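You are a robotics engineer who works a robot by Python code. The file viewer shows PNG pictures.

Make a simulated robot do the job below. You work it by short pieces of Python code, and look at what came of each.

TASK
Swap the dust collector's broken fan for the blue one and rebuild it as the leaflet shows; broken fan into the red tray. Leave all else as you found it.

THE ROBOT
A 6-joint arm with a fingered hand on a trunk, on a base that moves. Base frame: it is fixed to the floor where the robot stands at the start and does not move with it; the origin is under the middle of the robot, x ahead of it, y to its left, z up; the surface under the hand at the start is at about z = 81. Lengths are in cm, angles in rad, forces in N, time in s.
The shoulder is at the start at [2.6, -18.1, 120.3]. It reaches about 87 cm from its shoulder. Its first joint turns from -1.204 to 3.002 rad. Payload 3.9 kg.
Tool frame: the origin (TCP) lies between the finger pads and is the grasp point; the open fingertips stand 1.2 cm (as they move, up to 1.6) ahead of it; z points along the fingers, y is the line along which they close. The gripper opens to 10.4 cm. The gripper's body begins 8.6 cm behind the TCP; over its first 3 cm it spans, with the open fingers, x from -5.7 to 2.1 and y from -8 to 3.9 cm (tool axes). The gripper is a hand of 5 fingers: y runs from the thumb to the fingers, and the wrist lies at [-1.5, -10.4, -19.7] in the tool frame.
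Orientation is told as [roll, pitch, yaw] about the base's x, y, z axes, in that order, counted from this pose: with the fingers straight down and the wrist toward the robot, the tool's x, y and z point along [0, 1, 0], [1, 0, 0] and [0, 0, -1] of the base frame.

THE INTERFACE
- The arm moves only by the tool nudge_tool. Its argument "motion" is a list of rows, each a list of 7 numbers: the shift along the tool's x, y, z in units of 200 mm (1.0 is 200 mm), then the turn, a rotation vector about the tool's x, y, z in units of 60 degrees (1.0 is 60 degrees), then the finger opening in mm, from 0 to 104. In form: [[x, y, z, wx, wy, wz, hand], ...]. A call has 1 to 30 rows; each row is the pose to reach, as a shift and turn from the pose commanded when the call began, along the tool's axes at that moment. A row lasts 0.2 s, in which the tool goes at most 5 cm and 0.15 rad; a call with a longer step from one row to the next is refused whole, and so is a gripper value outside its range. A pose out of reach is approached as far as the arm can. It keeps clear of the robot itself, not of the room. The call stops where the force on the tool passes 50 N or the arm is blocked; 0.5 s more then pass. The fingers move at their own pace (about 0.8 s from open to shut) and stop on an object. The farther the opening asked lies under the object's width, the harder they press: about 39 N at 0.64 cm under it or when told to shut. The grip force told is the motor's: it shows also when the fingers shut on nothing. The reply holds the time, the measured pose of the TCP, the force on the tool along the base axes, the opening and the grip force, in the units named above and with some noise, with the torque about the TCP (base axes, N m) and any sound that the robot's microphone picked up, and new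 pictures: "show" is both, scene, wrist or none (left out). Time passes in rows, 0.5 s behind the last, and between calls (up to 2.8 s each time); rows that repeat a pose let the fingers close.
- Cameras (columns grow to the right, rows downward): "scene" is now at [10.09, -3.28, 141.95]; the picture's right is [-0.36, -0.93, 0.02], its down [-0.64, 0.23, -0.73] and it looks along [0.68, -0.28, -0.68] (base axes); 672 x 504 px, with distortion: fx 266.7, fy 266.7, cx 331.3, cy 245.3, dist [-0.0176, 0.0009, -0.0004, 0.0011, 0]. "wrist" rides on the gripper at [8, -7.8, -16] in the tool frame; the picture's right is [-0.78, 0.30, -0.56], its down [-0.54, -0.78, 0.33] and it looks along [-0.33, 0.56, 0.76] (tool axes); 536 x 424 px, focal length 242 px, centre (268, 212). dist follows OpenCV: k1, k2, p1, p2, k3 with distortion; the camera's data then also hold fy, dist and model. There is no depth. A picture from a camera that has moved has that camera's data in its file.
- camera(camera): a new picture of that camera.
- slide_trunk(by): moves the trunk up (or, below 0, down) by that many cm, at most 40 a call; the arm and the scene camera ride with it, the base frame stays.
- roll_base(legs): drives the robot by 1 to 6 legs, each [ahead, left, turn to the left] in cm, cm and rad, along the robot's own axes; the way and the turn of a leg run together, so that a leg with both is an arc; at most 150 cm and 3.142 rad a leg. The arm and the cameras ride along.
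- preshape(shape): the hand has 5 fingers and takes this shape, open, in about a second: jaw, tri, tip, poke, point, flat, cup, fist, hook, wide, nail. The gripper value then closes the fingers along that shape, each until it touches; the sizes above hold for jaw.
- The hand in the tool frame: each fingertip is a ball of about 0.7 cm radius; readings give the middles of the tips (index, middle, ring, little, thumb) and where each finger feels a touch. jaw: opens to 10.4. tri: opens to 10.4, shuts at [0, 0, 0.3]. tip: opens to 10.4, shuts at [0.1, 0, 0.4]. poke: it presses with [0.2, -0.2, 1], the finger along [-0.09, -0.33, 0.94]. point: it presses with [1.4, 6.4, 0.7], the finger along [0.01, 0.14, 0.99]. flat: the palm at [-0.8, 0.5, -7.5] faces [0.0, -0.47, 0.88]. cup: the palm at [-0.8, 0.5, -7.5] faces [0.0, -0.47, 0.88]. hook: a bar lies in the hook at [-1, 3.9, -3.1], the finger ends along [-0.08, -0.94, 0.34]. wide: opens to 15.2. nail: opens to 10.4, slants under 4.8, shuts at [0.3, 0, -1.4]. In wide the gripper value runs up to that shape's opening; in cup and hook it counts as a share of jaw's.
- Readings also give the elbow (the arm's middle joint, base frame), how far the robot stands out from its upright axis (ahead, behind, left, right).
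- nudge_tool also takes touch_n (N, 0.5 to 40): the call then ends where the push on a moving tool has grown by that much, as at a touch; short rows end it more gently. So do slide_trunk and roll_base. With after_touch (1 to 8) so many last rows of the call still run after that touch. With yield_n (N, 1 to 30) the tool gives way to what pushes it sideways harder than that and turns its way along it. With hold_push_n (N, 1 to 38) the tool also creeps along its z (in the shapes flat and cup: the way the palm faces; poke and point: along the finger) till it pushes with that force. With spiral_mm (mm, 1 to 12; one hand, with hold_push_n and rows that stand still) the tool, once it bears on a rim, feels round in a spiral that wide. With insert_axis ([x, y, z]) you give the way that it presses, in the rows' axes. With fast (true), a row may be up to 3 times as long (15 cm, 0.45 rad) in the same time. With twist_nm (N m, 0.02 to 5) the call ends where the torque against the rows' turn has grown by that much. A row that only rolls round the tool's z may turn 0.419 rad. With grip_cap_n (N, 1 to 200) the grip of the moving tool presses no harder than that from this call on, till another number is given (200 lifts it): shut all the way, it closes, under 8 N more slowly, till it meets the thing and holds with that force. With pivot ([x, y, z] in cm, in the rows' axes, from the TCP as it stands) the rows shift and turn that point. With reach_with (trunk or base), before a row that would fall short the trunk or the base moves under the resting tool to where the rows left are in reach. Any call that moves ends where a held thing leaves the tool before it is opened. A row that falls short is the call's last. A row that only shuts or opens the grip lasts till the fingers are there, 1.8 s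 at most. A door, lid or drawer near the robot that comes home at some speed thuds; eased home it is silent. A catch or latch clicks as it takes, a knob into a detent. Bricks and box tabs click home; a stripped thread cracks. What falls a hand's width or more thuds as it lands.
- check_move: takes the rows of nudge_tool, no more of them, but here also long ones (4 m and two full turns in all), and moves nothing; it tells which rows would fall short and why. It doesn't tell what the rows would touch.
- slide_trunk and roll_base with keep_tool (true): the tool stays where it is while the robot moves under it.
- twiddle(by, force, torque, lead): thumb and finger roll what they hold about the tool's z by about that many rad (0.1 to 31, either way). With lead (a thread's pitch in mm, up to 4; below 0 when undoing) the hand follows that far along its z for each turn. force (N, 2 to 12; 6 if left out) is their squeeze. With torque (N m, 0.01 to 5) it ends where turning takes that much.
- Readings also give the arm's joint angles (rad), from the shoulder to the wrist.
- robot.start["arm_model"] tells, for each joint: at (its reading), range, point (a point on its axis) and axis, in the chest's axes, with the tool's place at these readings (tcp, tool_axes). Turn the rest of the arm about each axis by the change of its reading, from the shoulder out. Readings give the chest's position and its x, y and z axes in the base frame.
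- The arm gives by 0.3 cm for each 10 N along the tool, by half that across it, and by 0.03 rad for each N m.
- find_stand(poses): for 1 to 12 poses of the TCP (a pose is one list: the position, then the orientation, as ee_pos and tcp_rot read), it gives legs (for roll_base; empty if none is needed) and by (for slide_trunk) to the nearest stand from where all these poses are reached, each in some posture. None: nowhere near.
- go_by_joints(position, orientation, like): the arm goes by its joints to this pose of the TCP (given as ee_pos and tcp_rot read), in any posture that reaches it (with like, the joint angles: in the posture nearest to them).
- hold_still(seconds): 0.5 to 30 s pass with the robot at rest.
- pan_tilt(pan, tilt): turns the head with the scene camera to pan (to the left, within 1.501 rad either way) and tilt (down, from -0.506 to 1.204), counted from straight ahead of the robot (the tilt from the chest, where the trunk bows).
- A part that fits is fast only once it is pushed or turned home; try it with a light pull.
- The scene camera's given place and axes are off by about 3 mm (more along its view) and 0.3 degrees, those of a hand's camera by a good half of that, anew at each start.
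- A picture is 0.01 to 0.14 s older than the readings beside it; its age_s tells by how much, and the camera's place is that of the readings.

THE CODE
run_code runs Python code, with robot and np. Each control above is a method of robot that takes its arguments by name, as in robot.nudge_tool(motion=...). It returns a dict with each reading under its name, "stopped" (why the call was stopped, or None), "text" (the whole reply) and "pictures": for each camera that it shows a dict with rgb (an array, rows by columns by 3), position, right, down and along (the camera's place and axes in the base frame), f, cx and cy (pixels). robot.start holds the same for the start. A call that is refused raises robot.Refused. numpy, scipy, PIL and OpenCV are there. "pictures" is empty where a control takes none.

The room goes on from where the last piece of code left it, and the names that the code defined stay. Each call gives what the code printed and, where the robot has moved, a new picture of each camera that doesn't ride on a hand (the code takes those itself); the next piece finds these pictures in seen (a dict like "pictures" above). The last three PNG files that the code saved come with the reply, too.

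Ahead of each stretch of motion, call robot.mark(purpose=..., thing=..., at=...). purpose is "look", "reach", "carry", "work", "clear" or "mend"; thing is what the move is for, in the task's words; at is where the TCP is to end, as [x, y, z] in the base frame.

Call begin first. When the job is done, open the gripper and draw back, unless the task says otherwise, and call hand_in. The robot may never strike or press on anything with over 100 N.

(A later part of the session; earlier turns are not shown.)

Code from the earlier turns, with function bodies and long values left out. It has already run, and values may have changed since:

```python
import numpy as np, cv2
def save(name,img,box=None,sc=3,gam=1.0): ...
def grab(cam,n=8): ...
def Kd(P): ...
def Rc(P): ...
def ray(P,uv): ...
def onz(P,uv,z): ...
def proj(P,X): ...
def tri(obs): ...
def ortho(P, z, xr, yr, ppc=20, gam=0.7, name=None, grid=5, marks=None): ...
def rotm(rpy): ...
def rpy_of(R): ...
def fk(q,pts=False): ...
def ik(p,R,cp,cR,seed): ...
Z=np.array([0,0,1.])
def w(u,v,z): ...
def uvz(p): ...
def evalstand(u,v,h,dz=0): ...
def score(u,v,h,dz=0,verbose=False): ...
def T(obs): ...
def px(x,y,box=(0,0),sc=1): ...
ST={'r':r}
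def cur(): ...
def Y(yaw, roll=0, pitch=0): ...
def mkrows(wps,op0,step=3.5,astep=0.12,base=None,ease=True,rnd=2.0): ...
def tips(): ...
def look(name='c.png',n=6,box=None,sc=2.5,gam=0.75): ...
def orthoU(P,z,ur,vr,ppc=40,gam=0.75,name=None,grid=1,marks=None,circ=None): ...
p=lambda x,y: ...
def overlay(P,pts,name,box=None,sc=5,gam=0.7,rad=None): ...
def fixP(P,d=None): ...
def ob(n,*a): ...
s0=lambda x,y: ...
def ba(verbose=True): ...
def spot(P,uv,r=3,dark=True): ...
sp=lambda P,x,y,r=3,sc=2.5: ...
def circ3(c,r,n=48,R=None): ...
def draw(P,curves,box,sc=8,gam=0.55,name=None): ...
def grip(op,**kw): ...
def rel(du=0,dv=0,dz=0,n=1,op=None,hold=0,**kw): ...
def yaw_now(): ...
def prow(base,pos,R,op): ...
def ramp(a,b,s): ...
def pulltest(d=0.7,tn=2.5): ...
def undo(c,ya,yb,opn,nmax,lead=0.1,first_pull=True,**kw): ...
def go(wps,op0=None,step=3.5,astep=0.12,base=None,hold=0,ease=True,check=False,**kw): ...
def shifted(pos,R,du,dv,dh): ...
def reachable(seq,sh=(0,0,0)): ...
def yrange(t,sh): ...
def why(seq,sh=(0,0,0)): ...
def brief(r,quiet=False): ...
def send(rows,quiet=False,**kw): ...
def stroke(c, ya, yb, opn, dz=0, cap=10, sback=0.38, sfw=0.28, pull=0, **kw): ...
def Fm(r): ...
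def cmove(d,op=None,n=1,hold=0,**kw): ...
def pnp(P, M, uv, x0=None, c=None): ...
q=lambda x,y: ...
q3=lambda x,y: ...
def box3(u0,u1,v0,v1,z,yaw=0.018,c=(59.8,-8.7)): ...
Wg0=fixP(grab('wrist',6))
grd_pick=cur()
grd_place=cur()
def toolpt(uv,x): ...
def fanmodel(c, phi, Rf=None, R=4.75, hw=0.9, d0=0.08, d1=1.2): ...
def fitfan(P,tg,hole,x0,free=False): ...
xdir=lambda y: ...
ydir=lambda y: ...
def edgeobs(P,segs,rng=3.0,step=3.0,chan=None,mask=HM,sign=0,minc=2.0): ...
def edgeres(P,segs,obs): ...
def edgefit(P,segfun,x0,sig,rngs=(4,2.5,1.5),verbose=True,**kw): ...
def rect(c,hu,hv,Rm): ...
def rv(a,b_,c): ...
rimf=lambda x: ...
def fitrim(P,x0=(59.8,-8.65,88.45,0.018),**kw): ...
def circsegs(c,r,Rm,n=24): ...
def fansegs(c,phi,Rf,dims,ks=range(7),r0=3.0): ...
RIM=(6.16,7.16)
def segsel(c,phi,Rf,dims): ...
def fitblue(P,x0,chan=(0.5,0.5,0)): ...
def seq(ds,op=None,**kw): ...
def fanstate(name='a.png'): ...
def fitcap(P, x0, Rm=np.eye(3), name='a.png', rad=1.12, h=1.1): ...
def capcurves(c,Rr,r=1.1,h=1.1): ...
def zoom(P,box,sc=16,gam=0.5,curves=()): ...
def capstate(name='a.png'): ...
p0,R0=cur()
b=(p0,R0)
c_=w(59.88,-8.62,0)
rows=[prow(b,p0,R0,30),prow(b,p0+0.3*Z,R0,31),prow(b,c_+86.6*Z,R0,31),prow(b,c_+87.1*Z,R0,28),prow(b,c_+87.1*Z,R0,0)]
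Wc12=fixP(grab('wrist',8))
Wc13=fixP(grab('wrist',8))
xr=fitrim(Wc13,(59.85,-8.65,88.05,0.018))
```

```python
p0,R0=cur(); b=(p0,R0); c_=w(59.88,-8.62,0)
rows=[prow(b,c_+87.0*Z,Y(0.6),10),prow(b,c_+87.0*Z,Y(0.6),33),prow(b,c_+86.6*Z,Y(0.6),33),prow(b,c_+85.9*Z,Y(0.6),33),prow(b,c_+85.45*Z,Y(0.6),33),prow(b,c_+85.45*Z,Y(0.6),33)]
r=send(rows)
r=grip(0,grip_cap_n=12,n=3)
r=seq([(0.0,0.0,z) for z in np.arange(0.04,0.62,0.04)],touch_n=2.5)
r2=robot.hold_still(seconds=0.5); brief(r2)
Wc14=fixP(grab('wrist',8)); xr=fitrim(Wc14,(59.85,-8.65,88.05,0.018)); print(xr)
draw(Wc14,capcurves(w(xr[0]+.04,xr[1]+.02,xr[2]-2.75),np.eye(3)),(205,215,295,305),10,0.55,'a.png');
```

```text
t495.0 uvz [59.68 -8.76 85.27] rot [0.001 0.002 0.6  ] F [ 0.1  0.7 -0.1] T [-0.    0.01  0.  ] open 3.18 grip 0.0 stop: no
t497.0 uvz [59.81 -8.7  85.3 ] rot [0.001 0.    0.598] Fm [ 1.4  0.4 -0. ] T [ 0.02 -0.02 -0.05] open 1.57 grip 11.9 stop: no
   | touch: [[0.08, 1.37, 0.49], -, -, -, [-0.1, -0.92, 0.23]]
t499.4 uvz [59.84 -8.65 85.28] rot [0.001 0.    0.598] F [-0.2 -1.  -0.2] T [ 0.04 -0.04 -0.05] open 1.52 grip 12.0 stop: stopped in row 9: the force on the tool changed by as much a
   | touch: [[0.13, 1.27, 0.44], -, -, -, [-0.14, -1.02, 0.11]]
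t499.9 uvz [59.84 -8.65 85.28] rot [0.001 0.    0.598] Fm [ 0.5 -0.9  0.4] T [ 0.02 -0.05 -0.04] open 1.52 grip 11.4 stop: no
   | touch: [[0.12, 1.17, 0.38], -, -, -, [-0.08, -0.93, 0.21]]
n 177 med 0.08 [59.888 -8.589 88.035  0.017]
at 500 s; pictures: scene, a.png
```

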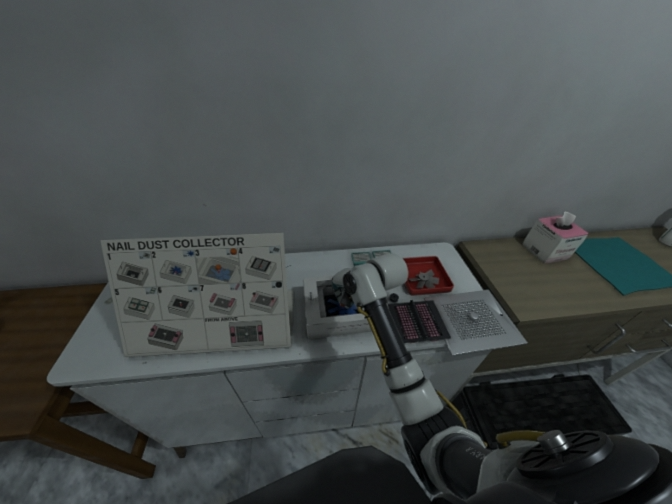

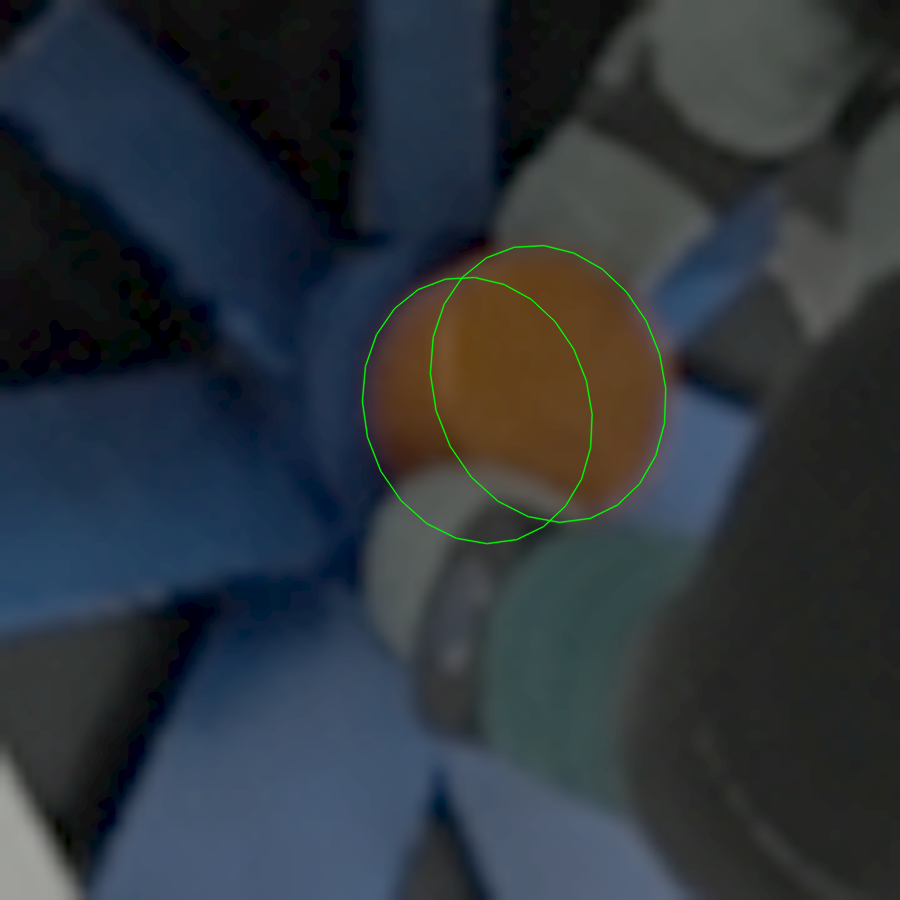

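```python
import inspect
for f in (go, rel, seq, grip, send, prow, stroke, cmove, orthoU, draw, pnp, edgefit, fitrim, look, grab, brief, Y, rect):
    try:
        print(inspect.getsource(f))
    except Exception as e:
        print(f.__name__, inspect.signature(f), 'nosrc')
print(uvz(cur()[0]), yaw_now(), ST.keys())
P=fixP(grab('scene',3))
orthoU(P,84,(42,88),(-58,12),14,0.8,'s0')
```

```text
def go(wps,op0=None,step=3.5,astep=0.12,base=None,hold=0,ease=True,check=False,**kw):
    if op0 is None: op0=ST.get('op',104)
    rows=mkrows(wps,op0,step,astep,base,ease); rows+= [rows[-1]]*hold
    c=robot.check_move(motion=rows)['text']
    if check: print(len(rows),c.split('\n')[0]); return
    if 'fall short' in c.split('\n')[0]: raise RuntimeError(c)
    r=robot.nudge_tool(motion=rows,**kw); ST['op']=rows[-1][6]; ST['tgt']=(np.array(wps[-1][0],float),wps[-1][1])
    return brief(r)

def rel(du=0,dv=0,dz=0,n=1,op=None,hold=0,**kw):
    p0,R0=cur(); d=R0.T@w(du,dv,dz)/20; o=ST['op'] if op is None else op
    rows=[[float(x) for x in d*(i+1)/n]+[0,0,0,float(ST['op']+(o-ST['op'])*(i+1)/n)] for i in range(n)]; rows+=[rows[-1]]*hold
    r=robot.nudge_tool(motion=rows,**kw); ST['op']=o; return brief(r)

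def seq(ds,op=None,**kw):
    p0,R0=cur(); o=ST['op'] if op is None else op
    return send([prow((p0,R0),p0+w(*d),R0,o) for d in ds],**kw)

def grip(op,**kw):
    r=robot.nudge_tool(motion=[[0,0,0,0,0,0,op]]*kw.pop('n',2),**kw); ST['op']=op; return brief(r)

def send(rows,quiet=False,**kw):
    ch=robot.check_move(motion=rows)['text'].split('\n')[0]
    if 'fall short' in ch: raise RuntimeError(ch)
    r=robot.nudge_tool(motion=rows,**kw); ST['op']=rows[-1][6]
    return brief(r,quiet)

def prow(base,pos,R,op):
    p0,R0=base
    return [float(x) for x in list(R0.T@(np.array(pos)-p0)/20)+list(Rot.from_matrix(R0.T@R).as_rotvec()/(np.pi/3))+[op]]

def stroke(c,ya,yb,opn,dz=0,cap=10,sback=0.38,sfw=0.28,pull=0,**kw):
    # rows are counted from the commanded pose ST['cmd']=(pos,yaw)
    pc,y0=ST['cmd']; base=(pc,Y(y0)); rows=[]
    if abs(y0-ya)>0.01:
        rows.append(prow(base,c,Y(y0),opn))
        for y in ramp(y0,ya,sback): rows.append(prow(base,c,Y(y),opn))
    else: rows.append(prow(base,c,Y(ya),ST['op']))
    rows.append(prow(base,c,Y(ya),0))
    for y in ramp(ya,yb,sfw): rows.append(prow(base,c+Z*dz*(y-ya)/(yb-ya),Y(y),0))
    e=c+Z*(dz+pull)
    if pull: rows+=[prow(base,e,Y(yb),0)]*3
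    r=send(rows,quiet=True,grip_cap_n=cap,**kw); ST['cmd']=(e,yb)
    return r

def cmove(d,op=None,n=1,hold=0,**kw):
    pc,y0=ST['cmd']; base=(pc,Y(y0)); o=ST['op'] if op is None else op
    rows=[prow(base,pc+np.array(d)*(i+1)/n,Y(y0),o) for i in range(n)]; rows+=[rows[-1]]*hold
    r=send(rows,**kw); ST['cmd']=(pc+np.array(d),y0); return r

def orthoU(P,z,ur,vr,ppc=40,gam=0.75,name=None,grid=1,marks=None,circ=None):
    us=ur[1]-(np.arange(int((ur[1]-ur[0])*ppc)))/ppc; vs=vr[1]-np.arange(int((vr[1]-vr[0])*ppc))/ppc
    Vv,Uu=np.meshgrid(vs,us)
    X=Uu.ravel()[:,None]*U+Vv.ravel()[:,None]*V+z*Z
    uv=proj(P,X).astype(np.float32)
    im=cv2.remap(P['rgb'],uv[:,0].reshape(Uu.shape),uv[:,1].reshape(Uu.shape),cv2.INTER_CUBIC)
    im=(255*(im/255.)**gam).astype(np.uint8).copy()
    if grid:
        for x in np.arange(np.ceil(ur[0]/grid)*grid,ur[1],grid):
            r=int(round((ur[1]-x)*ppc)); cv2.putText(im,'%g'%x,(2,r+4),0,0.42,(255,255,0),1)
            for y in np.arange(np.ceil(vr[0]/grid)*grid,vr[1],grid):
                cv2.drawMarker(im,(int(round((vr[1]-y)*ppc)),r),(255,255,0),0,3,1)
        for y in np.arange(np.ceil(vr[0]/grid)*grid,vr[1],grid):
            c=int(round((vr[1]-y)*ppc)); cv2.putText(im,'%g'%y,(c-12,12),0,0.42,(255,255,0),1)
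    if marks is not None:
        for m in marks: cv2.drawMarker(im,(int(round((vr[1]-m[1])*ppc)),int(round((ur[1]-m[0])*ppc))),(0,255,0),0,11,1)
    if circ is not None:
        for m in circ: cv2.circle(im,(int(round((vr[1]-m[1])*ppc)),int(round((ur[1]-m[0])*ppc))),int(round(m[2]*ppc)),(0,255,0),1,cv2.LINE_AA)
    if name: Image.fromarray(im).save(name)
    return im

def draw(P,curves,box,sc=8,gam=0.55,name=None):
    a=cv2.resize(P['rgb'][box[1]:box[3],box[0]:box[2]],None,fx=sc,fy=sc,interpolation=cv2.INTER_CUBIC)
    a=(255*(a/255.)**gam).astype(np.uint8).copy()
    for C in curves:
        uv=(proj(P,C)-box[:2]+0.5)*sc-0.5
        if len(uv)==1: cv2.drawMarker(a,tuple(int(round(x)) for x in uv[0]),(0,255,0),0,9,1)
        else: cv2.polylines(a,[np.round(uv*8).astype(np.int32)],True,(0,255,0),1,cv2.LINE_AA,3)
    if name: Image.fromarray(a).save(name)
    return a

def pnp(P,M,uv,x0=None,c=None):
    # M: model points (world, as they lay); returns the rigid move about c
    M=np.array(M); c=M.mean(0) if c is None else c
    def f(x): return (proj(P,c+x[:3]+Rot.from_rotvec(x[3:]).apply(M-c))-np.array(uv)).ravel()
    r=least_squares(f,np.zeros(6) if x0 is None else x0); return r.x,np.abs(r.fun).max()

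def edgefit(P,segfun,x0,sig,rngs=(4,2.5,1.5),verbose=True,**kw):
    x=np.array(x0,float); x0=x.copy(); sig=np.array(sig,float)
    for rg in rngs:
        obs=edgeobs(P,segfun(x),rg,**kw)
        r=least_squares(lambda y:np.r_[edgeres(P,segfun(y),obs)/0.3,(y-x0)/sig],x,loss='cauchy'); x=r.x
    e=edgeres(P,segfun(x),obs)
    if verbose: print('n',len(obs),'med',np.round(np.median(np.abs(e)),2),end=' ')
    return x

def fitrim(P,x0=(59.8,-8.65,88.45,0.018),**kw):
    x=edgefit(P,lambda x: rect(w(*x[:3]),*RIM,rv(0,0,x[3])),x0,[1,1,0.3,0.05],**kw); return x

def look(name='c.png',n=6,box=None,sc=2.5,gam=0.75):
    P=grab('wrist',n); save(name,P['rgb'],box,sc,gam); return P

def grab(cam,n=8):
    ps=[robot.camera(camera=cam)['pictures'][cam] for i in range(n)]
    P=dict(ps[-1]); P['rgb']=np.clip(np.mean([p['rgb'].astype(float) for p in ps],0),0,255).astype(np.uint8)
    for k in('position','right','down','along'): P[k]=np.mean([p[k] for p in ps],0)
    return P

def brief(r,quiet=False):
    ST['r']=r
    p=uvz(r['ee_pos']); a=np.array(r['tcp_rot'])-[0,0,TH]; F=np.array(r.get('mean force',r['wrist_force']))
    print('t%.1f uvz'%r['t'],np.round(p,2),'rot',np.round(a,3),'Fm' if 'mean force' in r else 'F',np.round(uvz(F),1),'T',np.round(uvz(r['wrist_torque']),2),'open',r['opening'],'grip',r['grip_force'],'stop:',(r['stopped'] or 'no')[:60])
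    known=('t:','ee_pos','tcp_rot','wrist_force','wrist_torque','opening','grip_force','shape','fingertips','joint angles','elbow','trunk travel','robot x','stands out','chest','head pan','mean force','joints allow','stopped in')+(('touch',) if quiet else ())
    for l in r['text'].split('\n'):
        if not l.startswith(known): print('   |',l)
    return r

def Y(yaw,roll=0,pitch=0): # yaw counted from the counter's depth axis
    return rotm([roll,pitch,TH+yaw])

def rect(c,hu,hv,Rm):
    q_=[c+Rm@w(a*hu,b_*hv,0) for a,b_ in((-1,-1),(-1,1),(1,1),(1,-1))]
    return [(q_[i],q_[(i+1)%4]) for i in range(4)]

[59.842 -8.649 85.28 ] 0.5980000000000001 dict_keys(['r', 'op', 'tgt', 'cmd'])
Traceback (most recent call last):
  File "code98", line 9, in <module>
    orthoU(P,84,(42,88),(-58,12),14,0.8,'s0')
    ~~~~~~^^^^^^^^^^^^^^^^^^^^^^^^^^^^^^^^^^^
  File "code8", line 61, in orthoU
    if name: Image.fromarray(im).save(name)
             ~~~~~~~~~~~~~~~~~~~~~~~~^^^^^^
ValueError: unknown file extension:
at 500 s; pictures: none, as the robot has not moved
```

```python
P=fixP(grab('scene',4)); S0=P
save('s1.png',P['rgb'],None,1.6,0.8)
orthoU(P,83,(42,88),(-58,12),14,0.8,'s0.png',grid=2)
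look('c.png',sc=2)
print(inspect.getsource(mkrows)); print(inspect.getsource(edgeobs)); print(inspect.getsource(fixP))
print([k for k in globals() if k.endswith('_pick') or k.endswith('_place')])
```

```text
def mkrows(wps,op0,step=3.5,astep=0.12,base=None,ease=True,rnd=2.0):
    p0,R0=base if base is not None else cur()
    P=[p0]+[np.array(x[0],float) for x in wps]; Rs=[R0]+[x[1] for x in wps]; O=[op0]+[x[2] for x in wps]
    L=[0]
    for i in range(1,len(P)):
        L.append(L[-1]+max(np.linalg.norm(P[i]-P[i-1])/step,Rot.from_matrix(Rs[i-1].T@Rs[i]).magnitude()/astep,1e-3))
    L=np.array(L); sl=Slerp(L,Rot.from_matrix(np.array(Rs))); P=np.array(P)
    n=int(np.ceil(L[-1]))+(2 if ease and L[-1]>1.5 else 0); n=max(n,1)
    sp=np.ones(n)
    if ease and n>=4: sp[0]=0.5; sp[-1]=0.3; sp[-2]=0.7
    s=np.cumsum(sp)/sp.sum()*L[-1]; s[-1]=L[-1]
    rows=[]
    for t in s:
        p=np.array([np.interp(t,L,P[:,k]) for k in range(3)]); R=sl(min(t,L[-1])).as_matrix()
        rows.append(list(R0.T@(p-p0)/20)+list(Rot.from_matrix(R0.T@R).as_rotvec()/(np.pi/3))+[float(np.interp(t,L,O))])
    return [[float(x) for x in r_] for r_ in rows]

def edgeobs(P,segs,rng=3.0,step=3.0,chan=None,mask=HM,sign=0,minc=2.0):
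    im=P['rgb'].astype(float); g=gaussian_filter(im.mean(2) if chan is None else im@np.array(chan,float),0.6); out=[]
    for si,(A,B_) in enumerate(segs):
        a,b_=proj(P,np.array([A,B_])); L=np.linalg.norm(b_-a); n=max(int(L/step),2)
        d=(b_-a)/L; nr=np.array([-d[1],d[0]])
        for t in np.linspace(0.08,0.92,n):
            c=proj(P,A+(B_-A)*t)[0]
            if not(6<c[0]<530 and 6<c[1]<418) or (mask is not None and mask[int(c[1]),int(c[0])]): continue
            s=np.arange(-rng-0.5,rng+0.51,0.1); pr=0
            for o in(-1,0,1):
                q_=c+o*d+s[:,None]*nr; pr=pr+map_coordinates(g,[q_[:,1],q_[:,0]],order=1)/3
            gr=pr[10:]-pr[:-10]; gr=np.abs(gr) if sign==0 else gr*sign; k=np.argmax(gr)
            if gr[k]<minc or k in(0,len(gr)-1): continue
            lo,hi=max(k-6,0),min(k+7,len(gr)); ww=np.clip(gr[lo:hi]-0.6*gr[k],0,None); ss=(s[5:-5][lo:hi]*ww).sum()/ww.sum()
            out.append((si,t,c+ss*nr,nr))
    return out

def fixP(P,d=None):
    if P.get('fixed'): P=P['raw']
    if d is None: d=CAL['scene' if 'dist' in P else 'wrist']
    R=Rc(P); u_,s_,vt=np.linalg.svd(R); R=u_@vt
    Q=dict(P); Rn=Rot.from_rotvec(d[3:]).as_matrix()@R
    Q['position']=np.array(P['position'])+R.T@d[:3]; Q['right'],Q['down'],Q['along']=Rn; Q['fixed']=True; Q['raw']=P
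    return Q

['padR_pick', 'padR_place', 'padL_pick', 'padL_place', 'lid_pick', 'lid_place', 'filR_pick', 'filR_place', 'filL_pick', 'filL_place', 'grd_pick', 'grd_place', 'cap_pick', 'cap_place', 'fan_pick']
at 500 s; pictures: s1.png, s0.png, c.png
```

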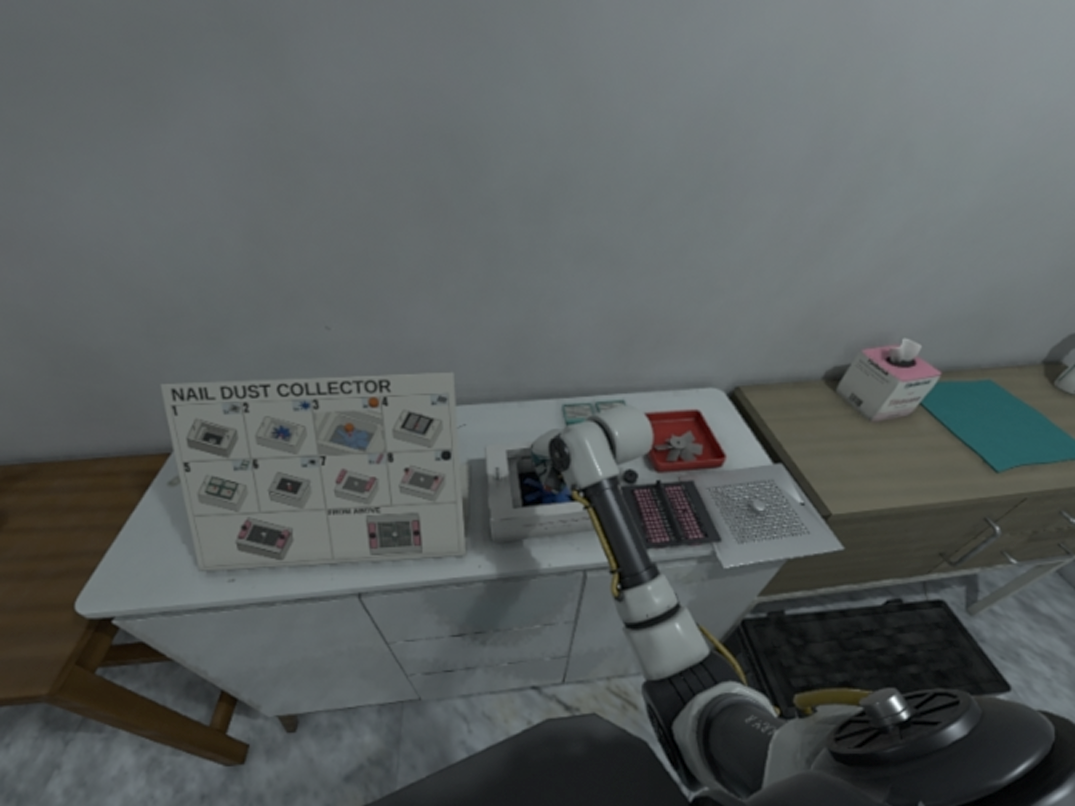

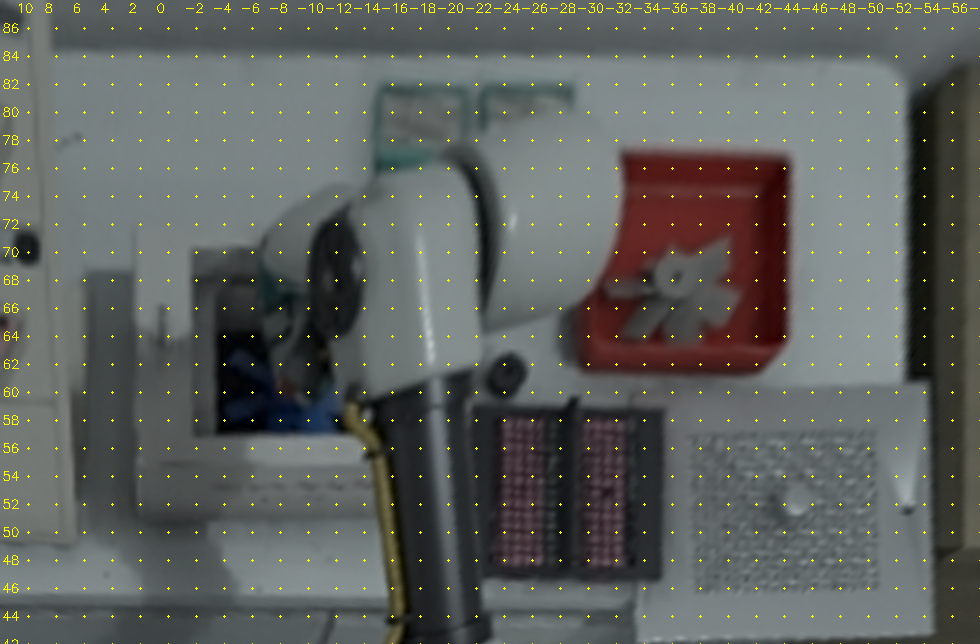

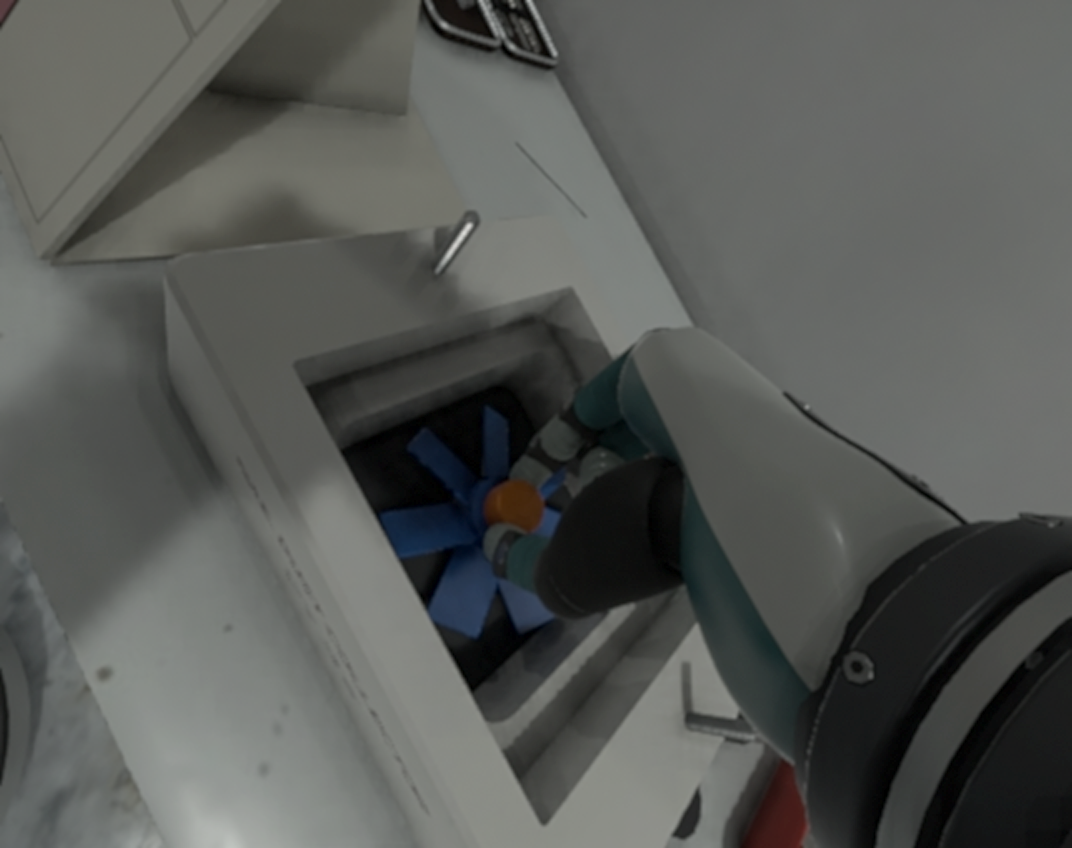

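```python
robot.mark(purpose='clear',thing='orange cap',at=list(w(59.84,-8.65,93.5)))
p0,R0=cur()
go([(p0,R0,32)],hold=1)
robot.mark(purpose='reach',thing='guard',at=list(w(53,-28.1,91.5)))
go([(w(59.84,-8.65,90.0),Y(0.6),32),(w(59.3,-10.5,93.6),Y(0.85),40),(w(55.5,-21,93.6),Y(1.35),60),(w(53,-28.1,91.5),Y(1.56),70)],astep=0.14)
brief(robot.preshape(shape='tri')); ST['op']=104
G1=fixP(look('c.png',sc=2))
orthoU(G1,82.6,(44,62),(-38,-19),45,0.6,'o.png')
print(uvz(grd_pick[0]),uvz(grd_place[0]))
```

```text
t501.6 uvz [59.8  -8.69 85.29] rot [0.001 0.002 0.6  ] Fm [ 0.1 -0.  -0.6] T [-0.01  0.02  0.  ] open 3.36 grip 0.1 stop: no
t504.5 uvz [ 52.94 -28.    91.58] rot [-0.007 -0.001  1.559] F [ 0.3 -0.1  0. ] T [-0.01  0.01  0.  ] open 6.84 grip 0.1 stop: no
t505.4 uvz [ 52.94 -28.    91.58] rot [-0.007  0.     1.559] F [ 0.2 -0.3 -0.5] T [ 0.02 -0.01  0.02] open 9.54 grip 0.1 stop: no
[59.641 -8.636 87.67 ] [ 52.889 -28.026  84.69 ]
at 506 s; pictures: scene, c.png, o.png
```

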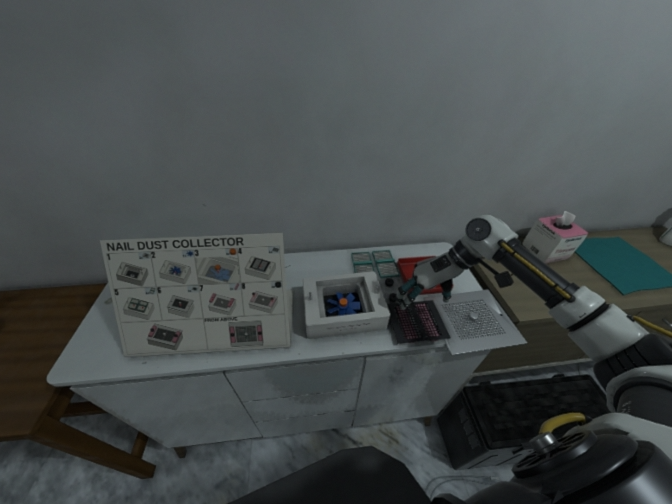

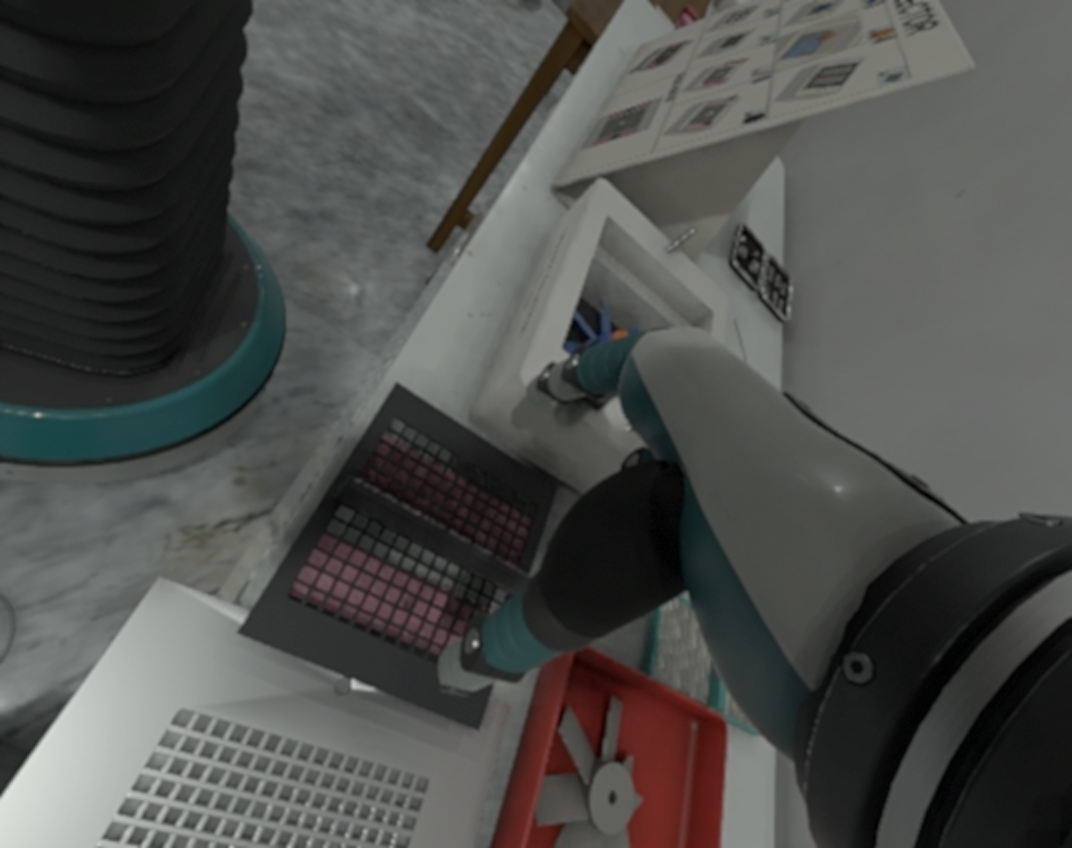

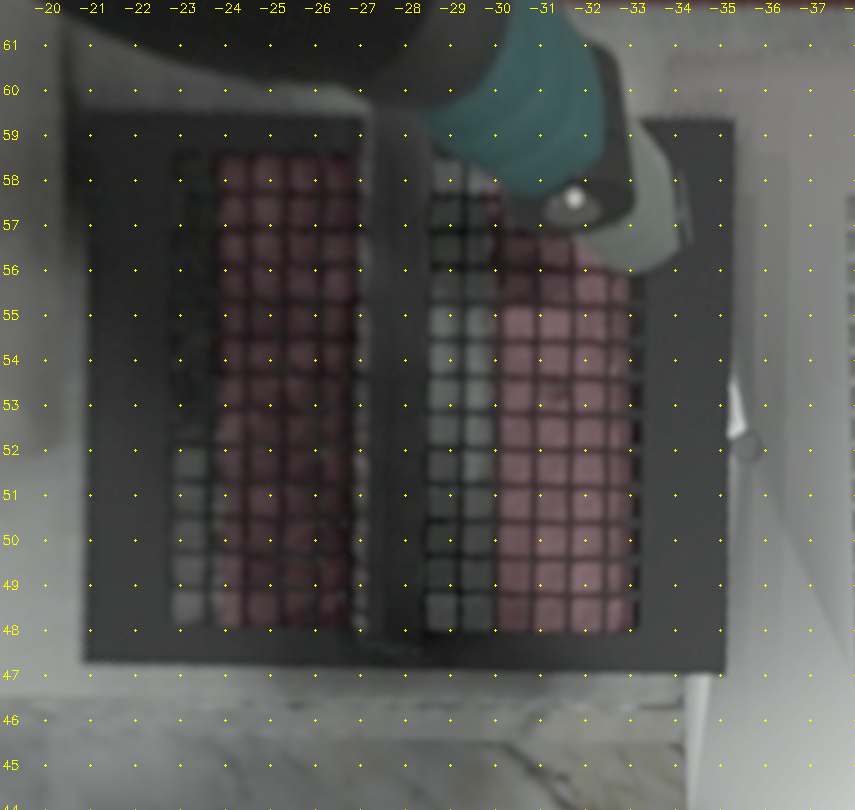

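```python
S1=fixP(grab('scene',8))
def gseg(x): return rect(w(x[0],x[1],x[2]),x[4],x[5],rv(0,0,x[3]))
for z in (82.6,82.8,83.0,83.2):
    x=edgefit(G1,gseg,(53.2,-28.1,z,0,6.05,7.05),[1,1,0.001,0.05,0.5,0.5]); print(np.round(x,3))
x=edgefit(G1,gseg,(53.2,-28.1,83.0,0,6.05,7.05),[1,1,0.001,0.05,0.5,0.5])
draw(G1,[np.array([s[0] for s in gseg(x)])],(110,180,300,380),5,0.55,'a.png')
draw(S1,[np.array([s[0] for s in gseg(x)])],(370,280,470,360),10,0.55,'b.png')
save('d.png',Wg0['rgb'],None,2,0.6)
print(uvz(G1['position']))
```

```text
n 119 med 0.09 [ 53.317 -28.062  82.6    -0.018   6.203   7.176]
n 119 med 0.09 [ 53.25  -28.124  82.8    -0.018   6.153   7.118]
n 119 med 0.09 [ 53.183 -28.187  83.     -0.018   6.102   7.061]
n 119 med 0.09 [ 53.118 -28.249  83.2    -0.018   6.053   7.004]
n 119 med 0.09 [ 45.088 -35.849 107.624]
at 508 s; pictures: a.png, b.png, d.png
```

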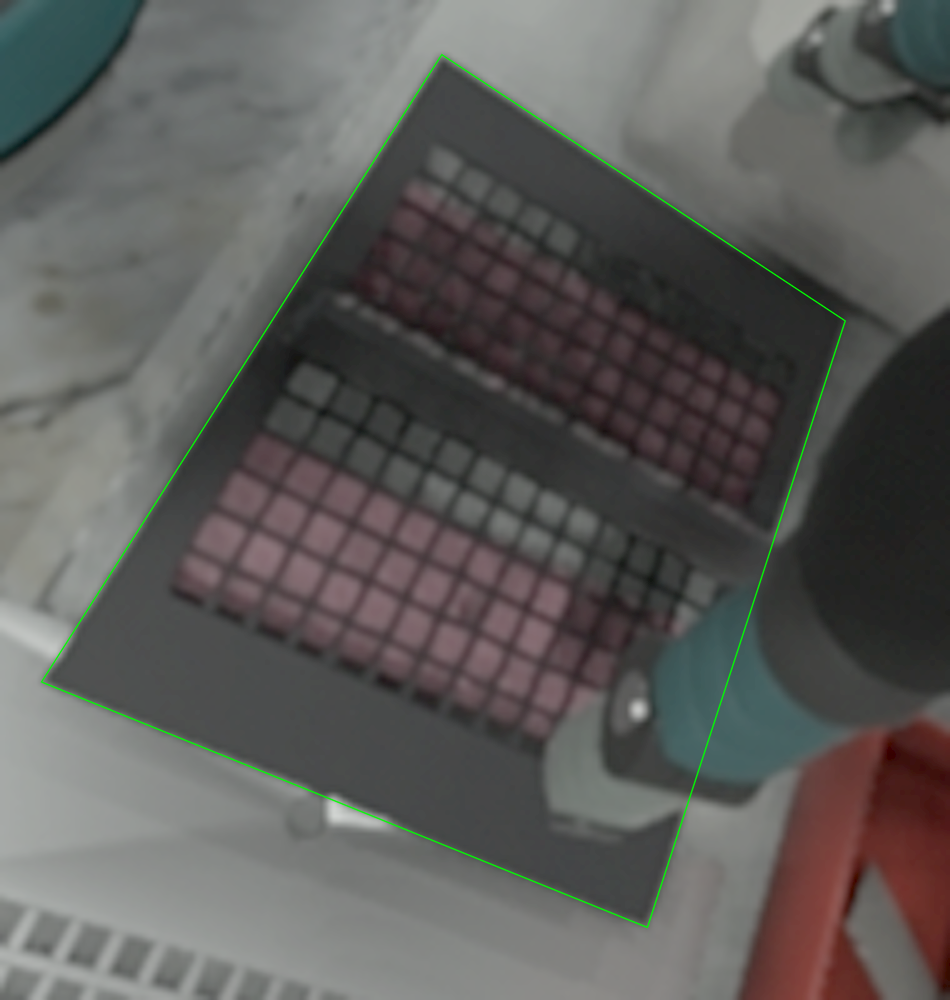

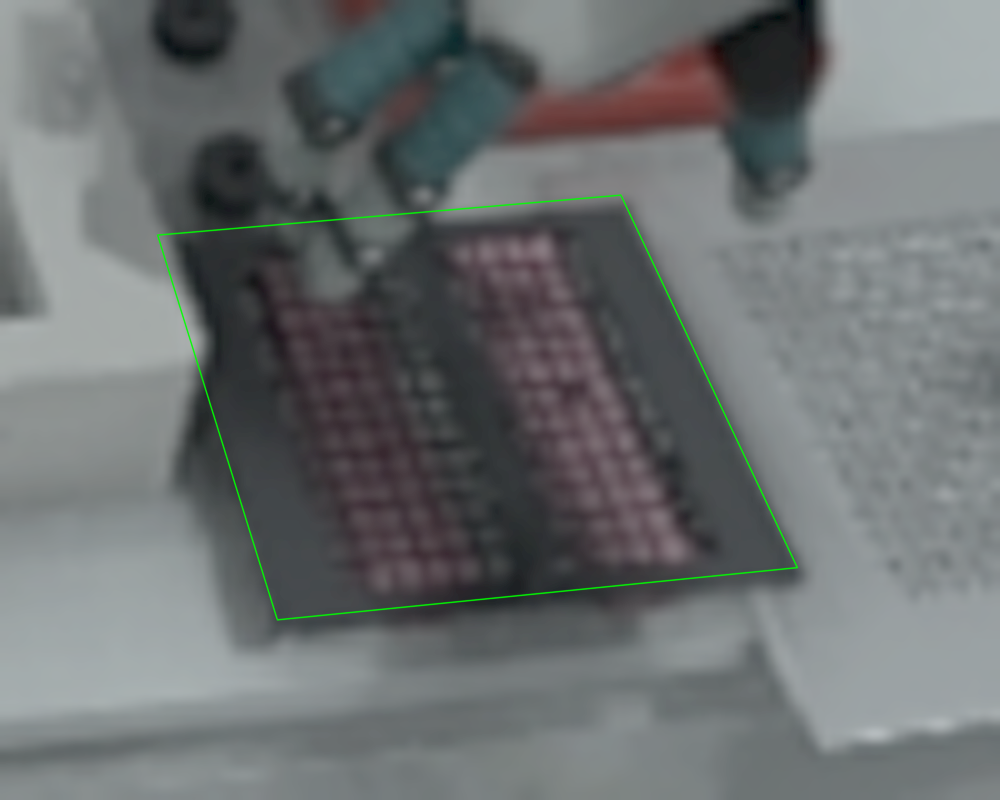

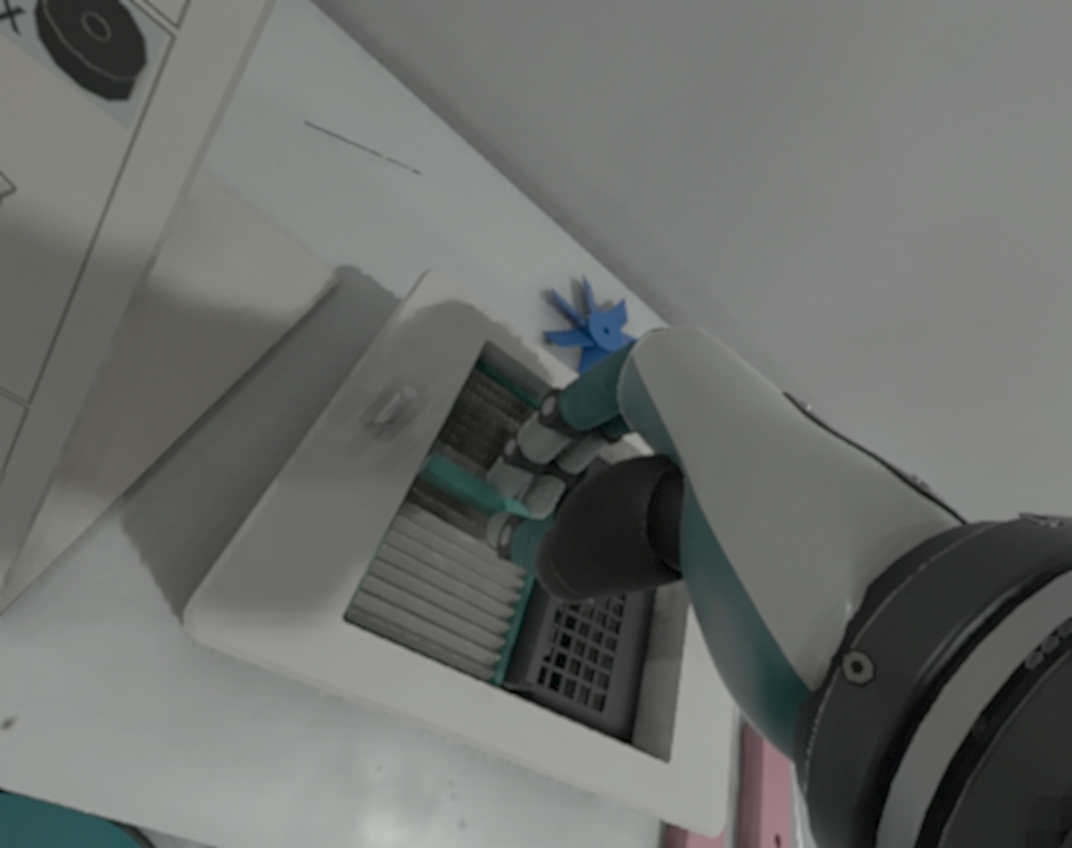

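```python
robot.mark(purpose='reach',thing='guard',at=list(w(53.05,-28.1,84.7)))
go([(w(53.05,-28.1,89.8),Y(1.52),30),(w(53.05,-28.1,87.0),Y(1.48),23),(w(53.05,-28.1,84.7),Y(1.477),23)],step=1.3,touch_n=6)
G2=fixP(look('c.png',sc=2,gam=0.55))
x=edgefit(G2,gseg,(53.2,-28.1,83.0,-0.018,6.1,7.06),[1,1,0.001,0.05,0.5,0.5]); print(np.round(x,3)); print(tips())
```

```text
t511.3 uvz [ 53.1  -28.17  84.68] rot [0.01  0.005 1.479] F [-0.1  0.9  0. ] T [ 0.02  0.02 -0.01] open 2.29 grip 0.1 stop: no
n 144 med 0.08 [ 53.096 -28.065  83.     -0.017   6.084   7.057]
tips [[0.93, 1.96, 0.46], [-0.9, 1.85, 0.43], [-2.48, -0.7, -5.44], [-3.6, -0.79, -6.17], [0.07, -1.99, 0.25]] q [0.089, 0.965, 0.0, 1.637, 1.562, -1.429, -1.185] trunk [-35.9, 9.8]
None
at 511 s; pictures: scene, c.png
```

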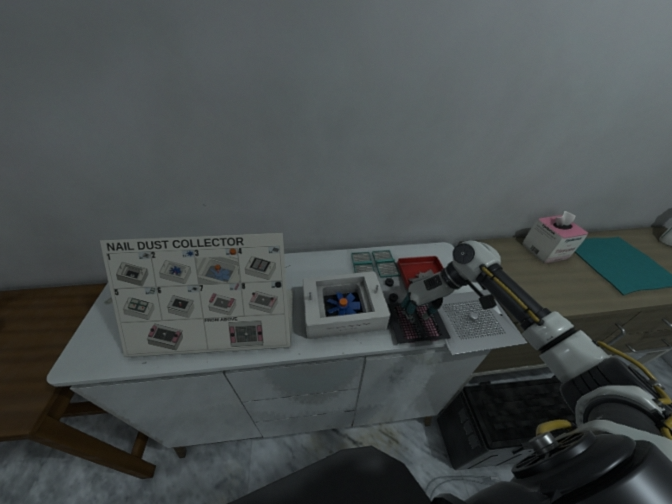

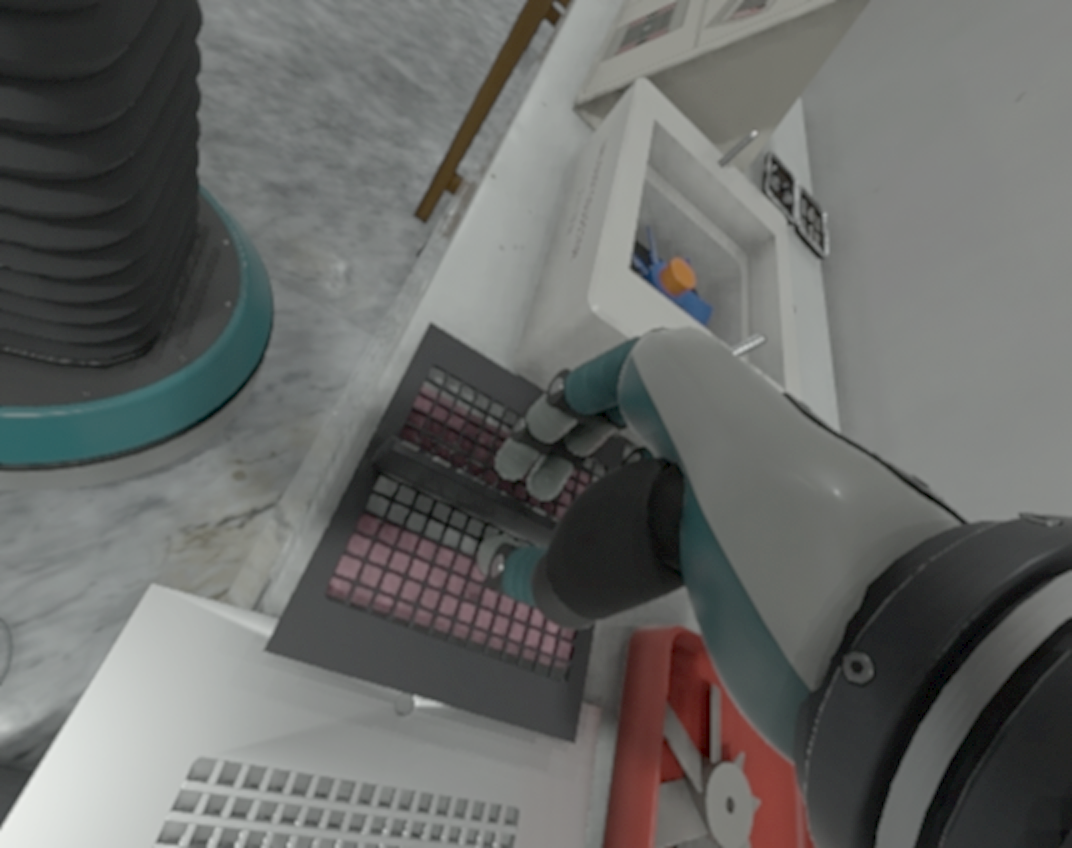

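```python
p0,R0=cur(); b=(p0,R0)
c=p0+w(0,0.07,-0.22)
send([prow(b,c,R0,23),prow(b,c,R0,0),prow(b,c,R0,0)],grip_cap_n=14)
G3=fixP(look('a.png',sc=2,gam=0.55))
x=edgefit(G3,gseg,(53.1,-28.1,83.0,-0.018,6.085,7.057),[1,1,0.001,0.05,0.001,0.001]); print(np.round(x,3)); tips()
```

```text
t513.2 uvz [ 53.18 -28.17  84.53] rot [0.01  0.005 1.479] Fm [-0.3  0.1 -0.2] T [0.03 0.01 0.03] open 0.23 grip 13.7 stop: no
   | touch: [[0.93, 0.4, 0.38], [-0.92, 0.42, 0.41], -, -, [0.06, -0.42, 0.28]]
n 145 med 0.11 [ 53.166 -28.197  83.     -0.065   6.085   7.057]
tips [[0.94, 0.86, 0.44], [-0.92, 1.0, 0.36], [-2.52, -0.68, -6.25], [-3.64, -0.84, -6.86], [0.01, -0.88, 0.33]] q [0.089, 0.958, 0.0, 1.634, 1.555, -1.431, -1.19] trunk [-35.9, 9.8]
at 513 s; pictures: scene, a.png
```

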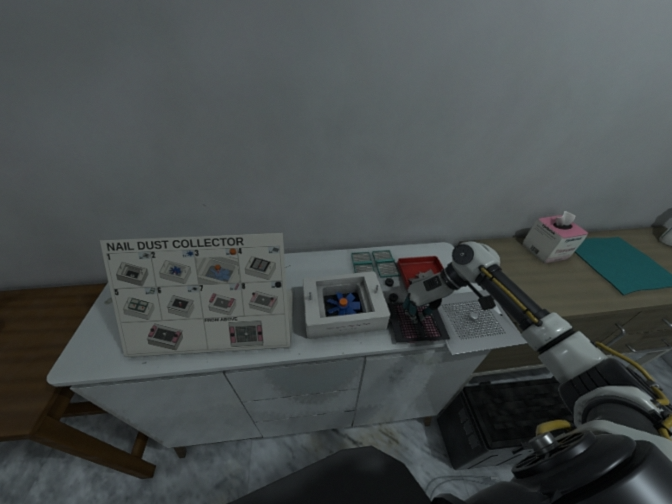

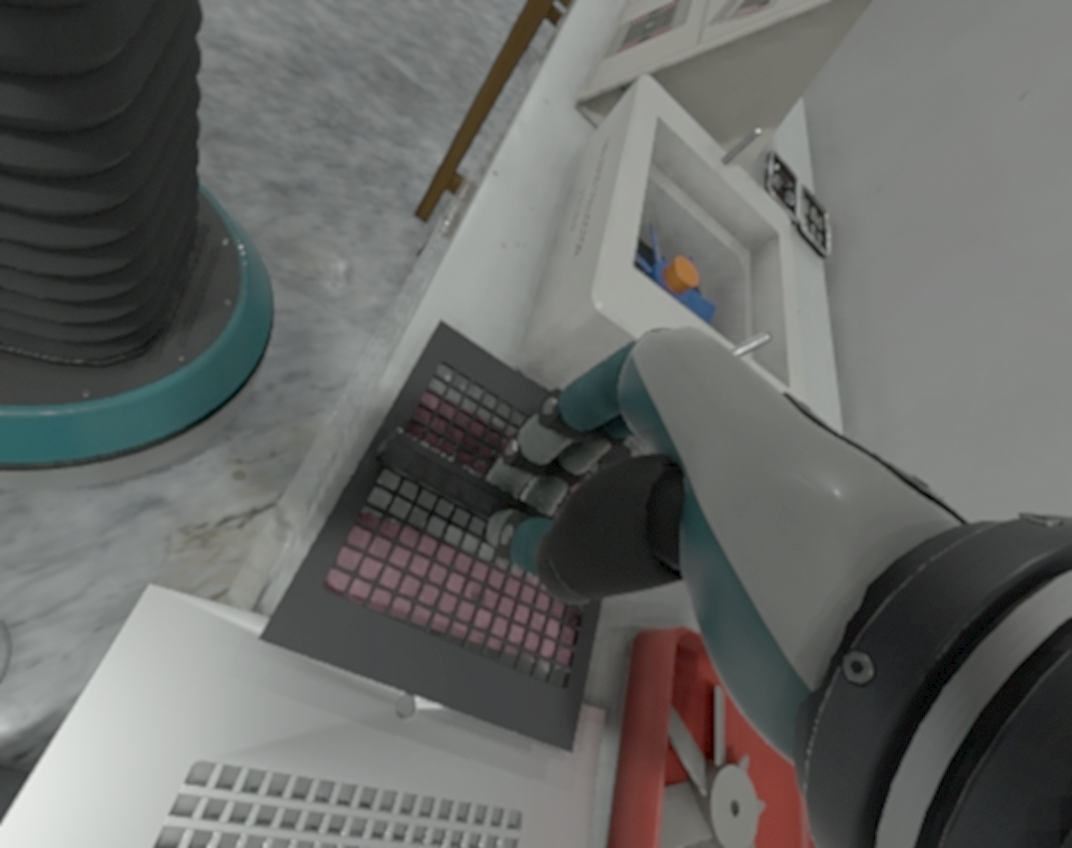

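```python
robot.mark(purpose='carry',thing='guard',at=list(w(59.85,-8.63,87.45)))
ST['op']=0
p0,R0=cur(); q=uvz(p0)
go([(w(q[0],q[1],86),R0,0),(w(q[0]+0.5,q[1]-0.1,92.5),Y(1.5),0),(w(55,-25.5,94.6),Y(1.52),0),(w(59.6,-10,94.6),Y(1.56),0),(w(59.85,-8.63,93.3),Y(1.562),0),(w(59.85,-8.63,91.3),Y(1.562),0)],step=2.5,hold=1)
G4=fixP(look('a.png',sc=2,gam=0.55))
def gseg6(x): return rect(w(x[0],x[1],x[2]),6.085,7.057,rv(x[3],x[4],x[5]))
q=uvz(cur()[0])
x=edgefit(G4,gseg6,(q[0],q[1],q[2]-1.53,0,0,0.018),[1,1,0.2,0.1,0.1,0.1]); print(np.round(x,3))
draw(G4,[np.array([s[0] for s in gseg6(x)]),np.array([s[0] for s in rect(w(59.85,-8.63,88.05),*RIM,rv(0,0,0.018))])],(100,130,360,424),3.5,0.55,'b.png')
```

```text
t516.7 uvz [59.81 -8.66 91.34] rot [-0.006  0.001  1.562] F [-0.6  0.5 -1.1] T [0.04 0.03 0.01] open 0.34 grip 14.2 stop: no
   | touch: [[0.86, 0.26, 0.35], [-0.97, 0.36, 0.33], -, -, [0.01, -0.39, 0.28]]
n 140 med 0.25 [59.687 -8.822 89.888 -0.019 -0.024  0.026]
at 517 s; pictures: scene, a.png, b.png
```

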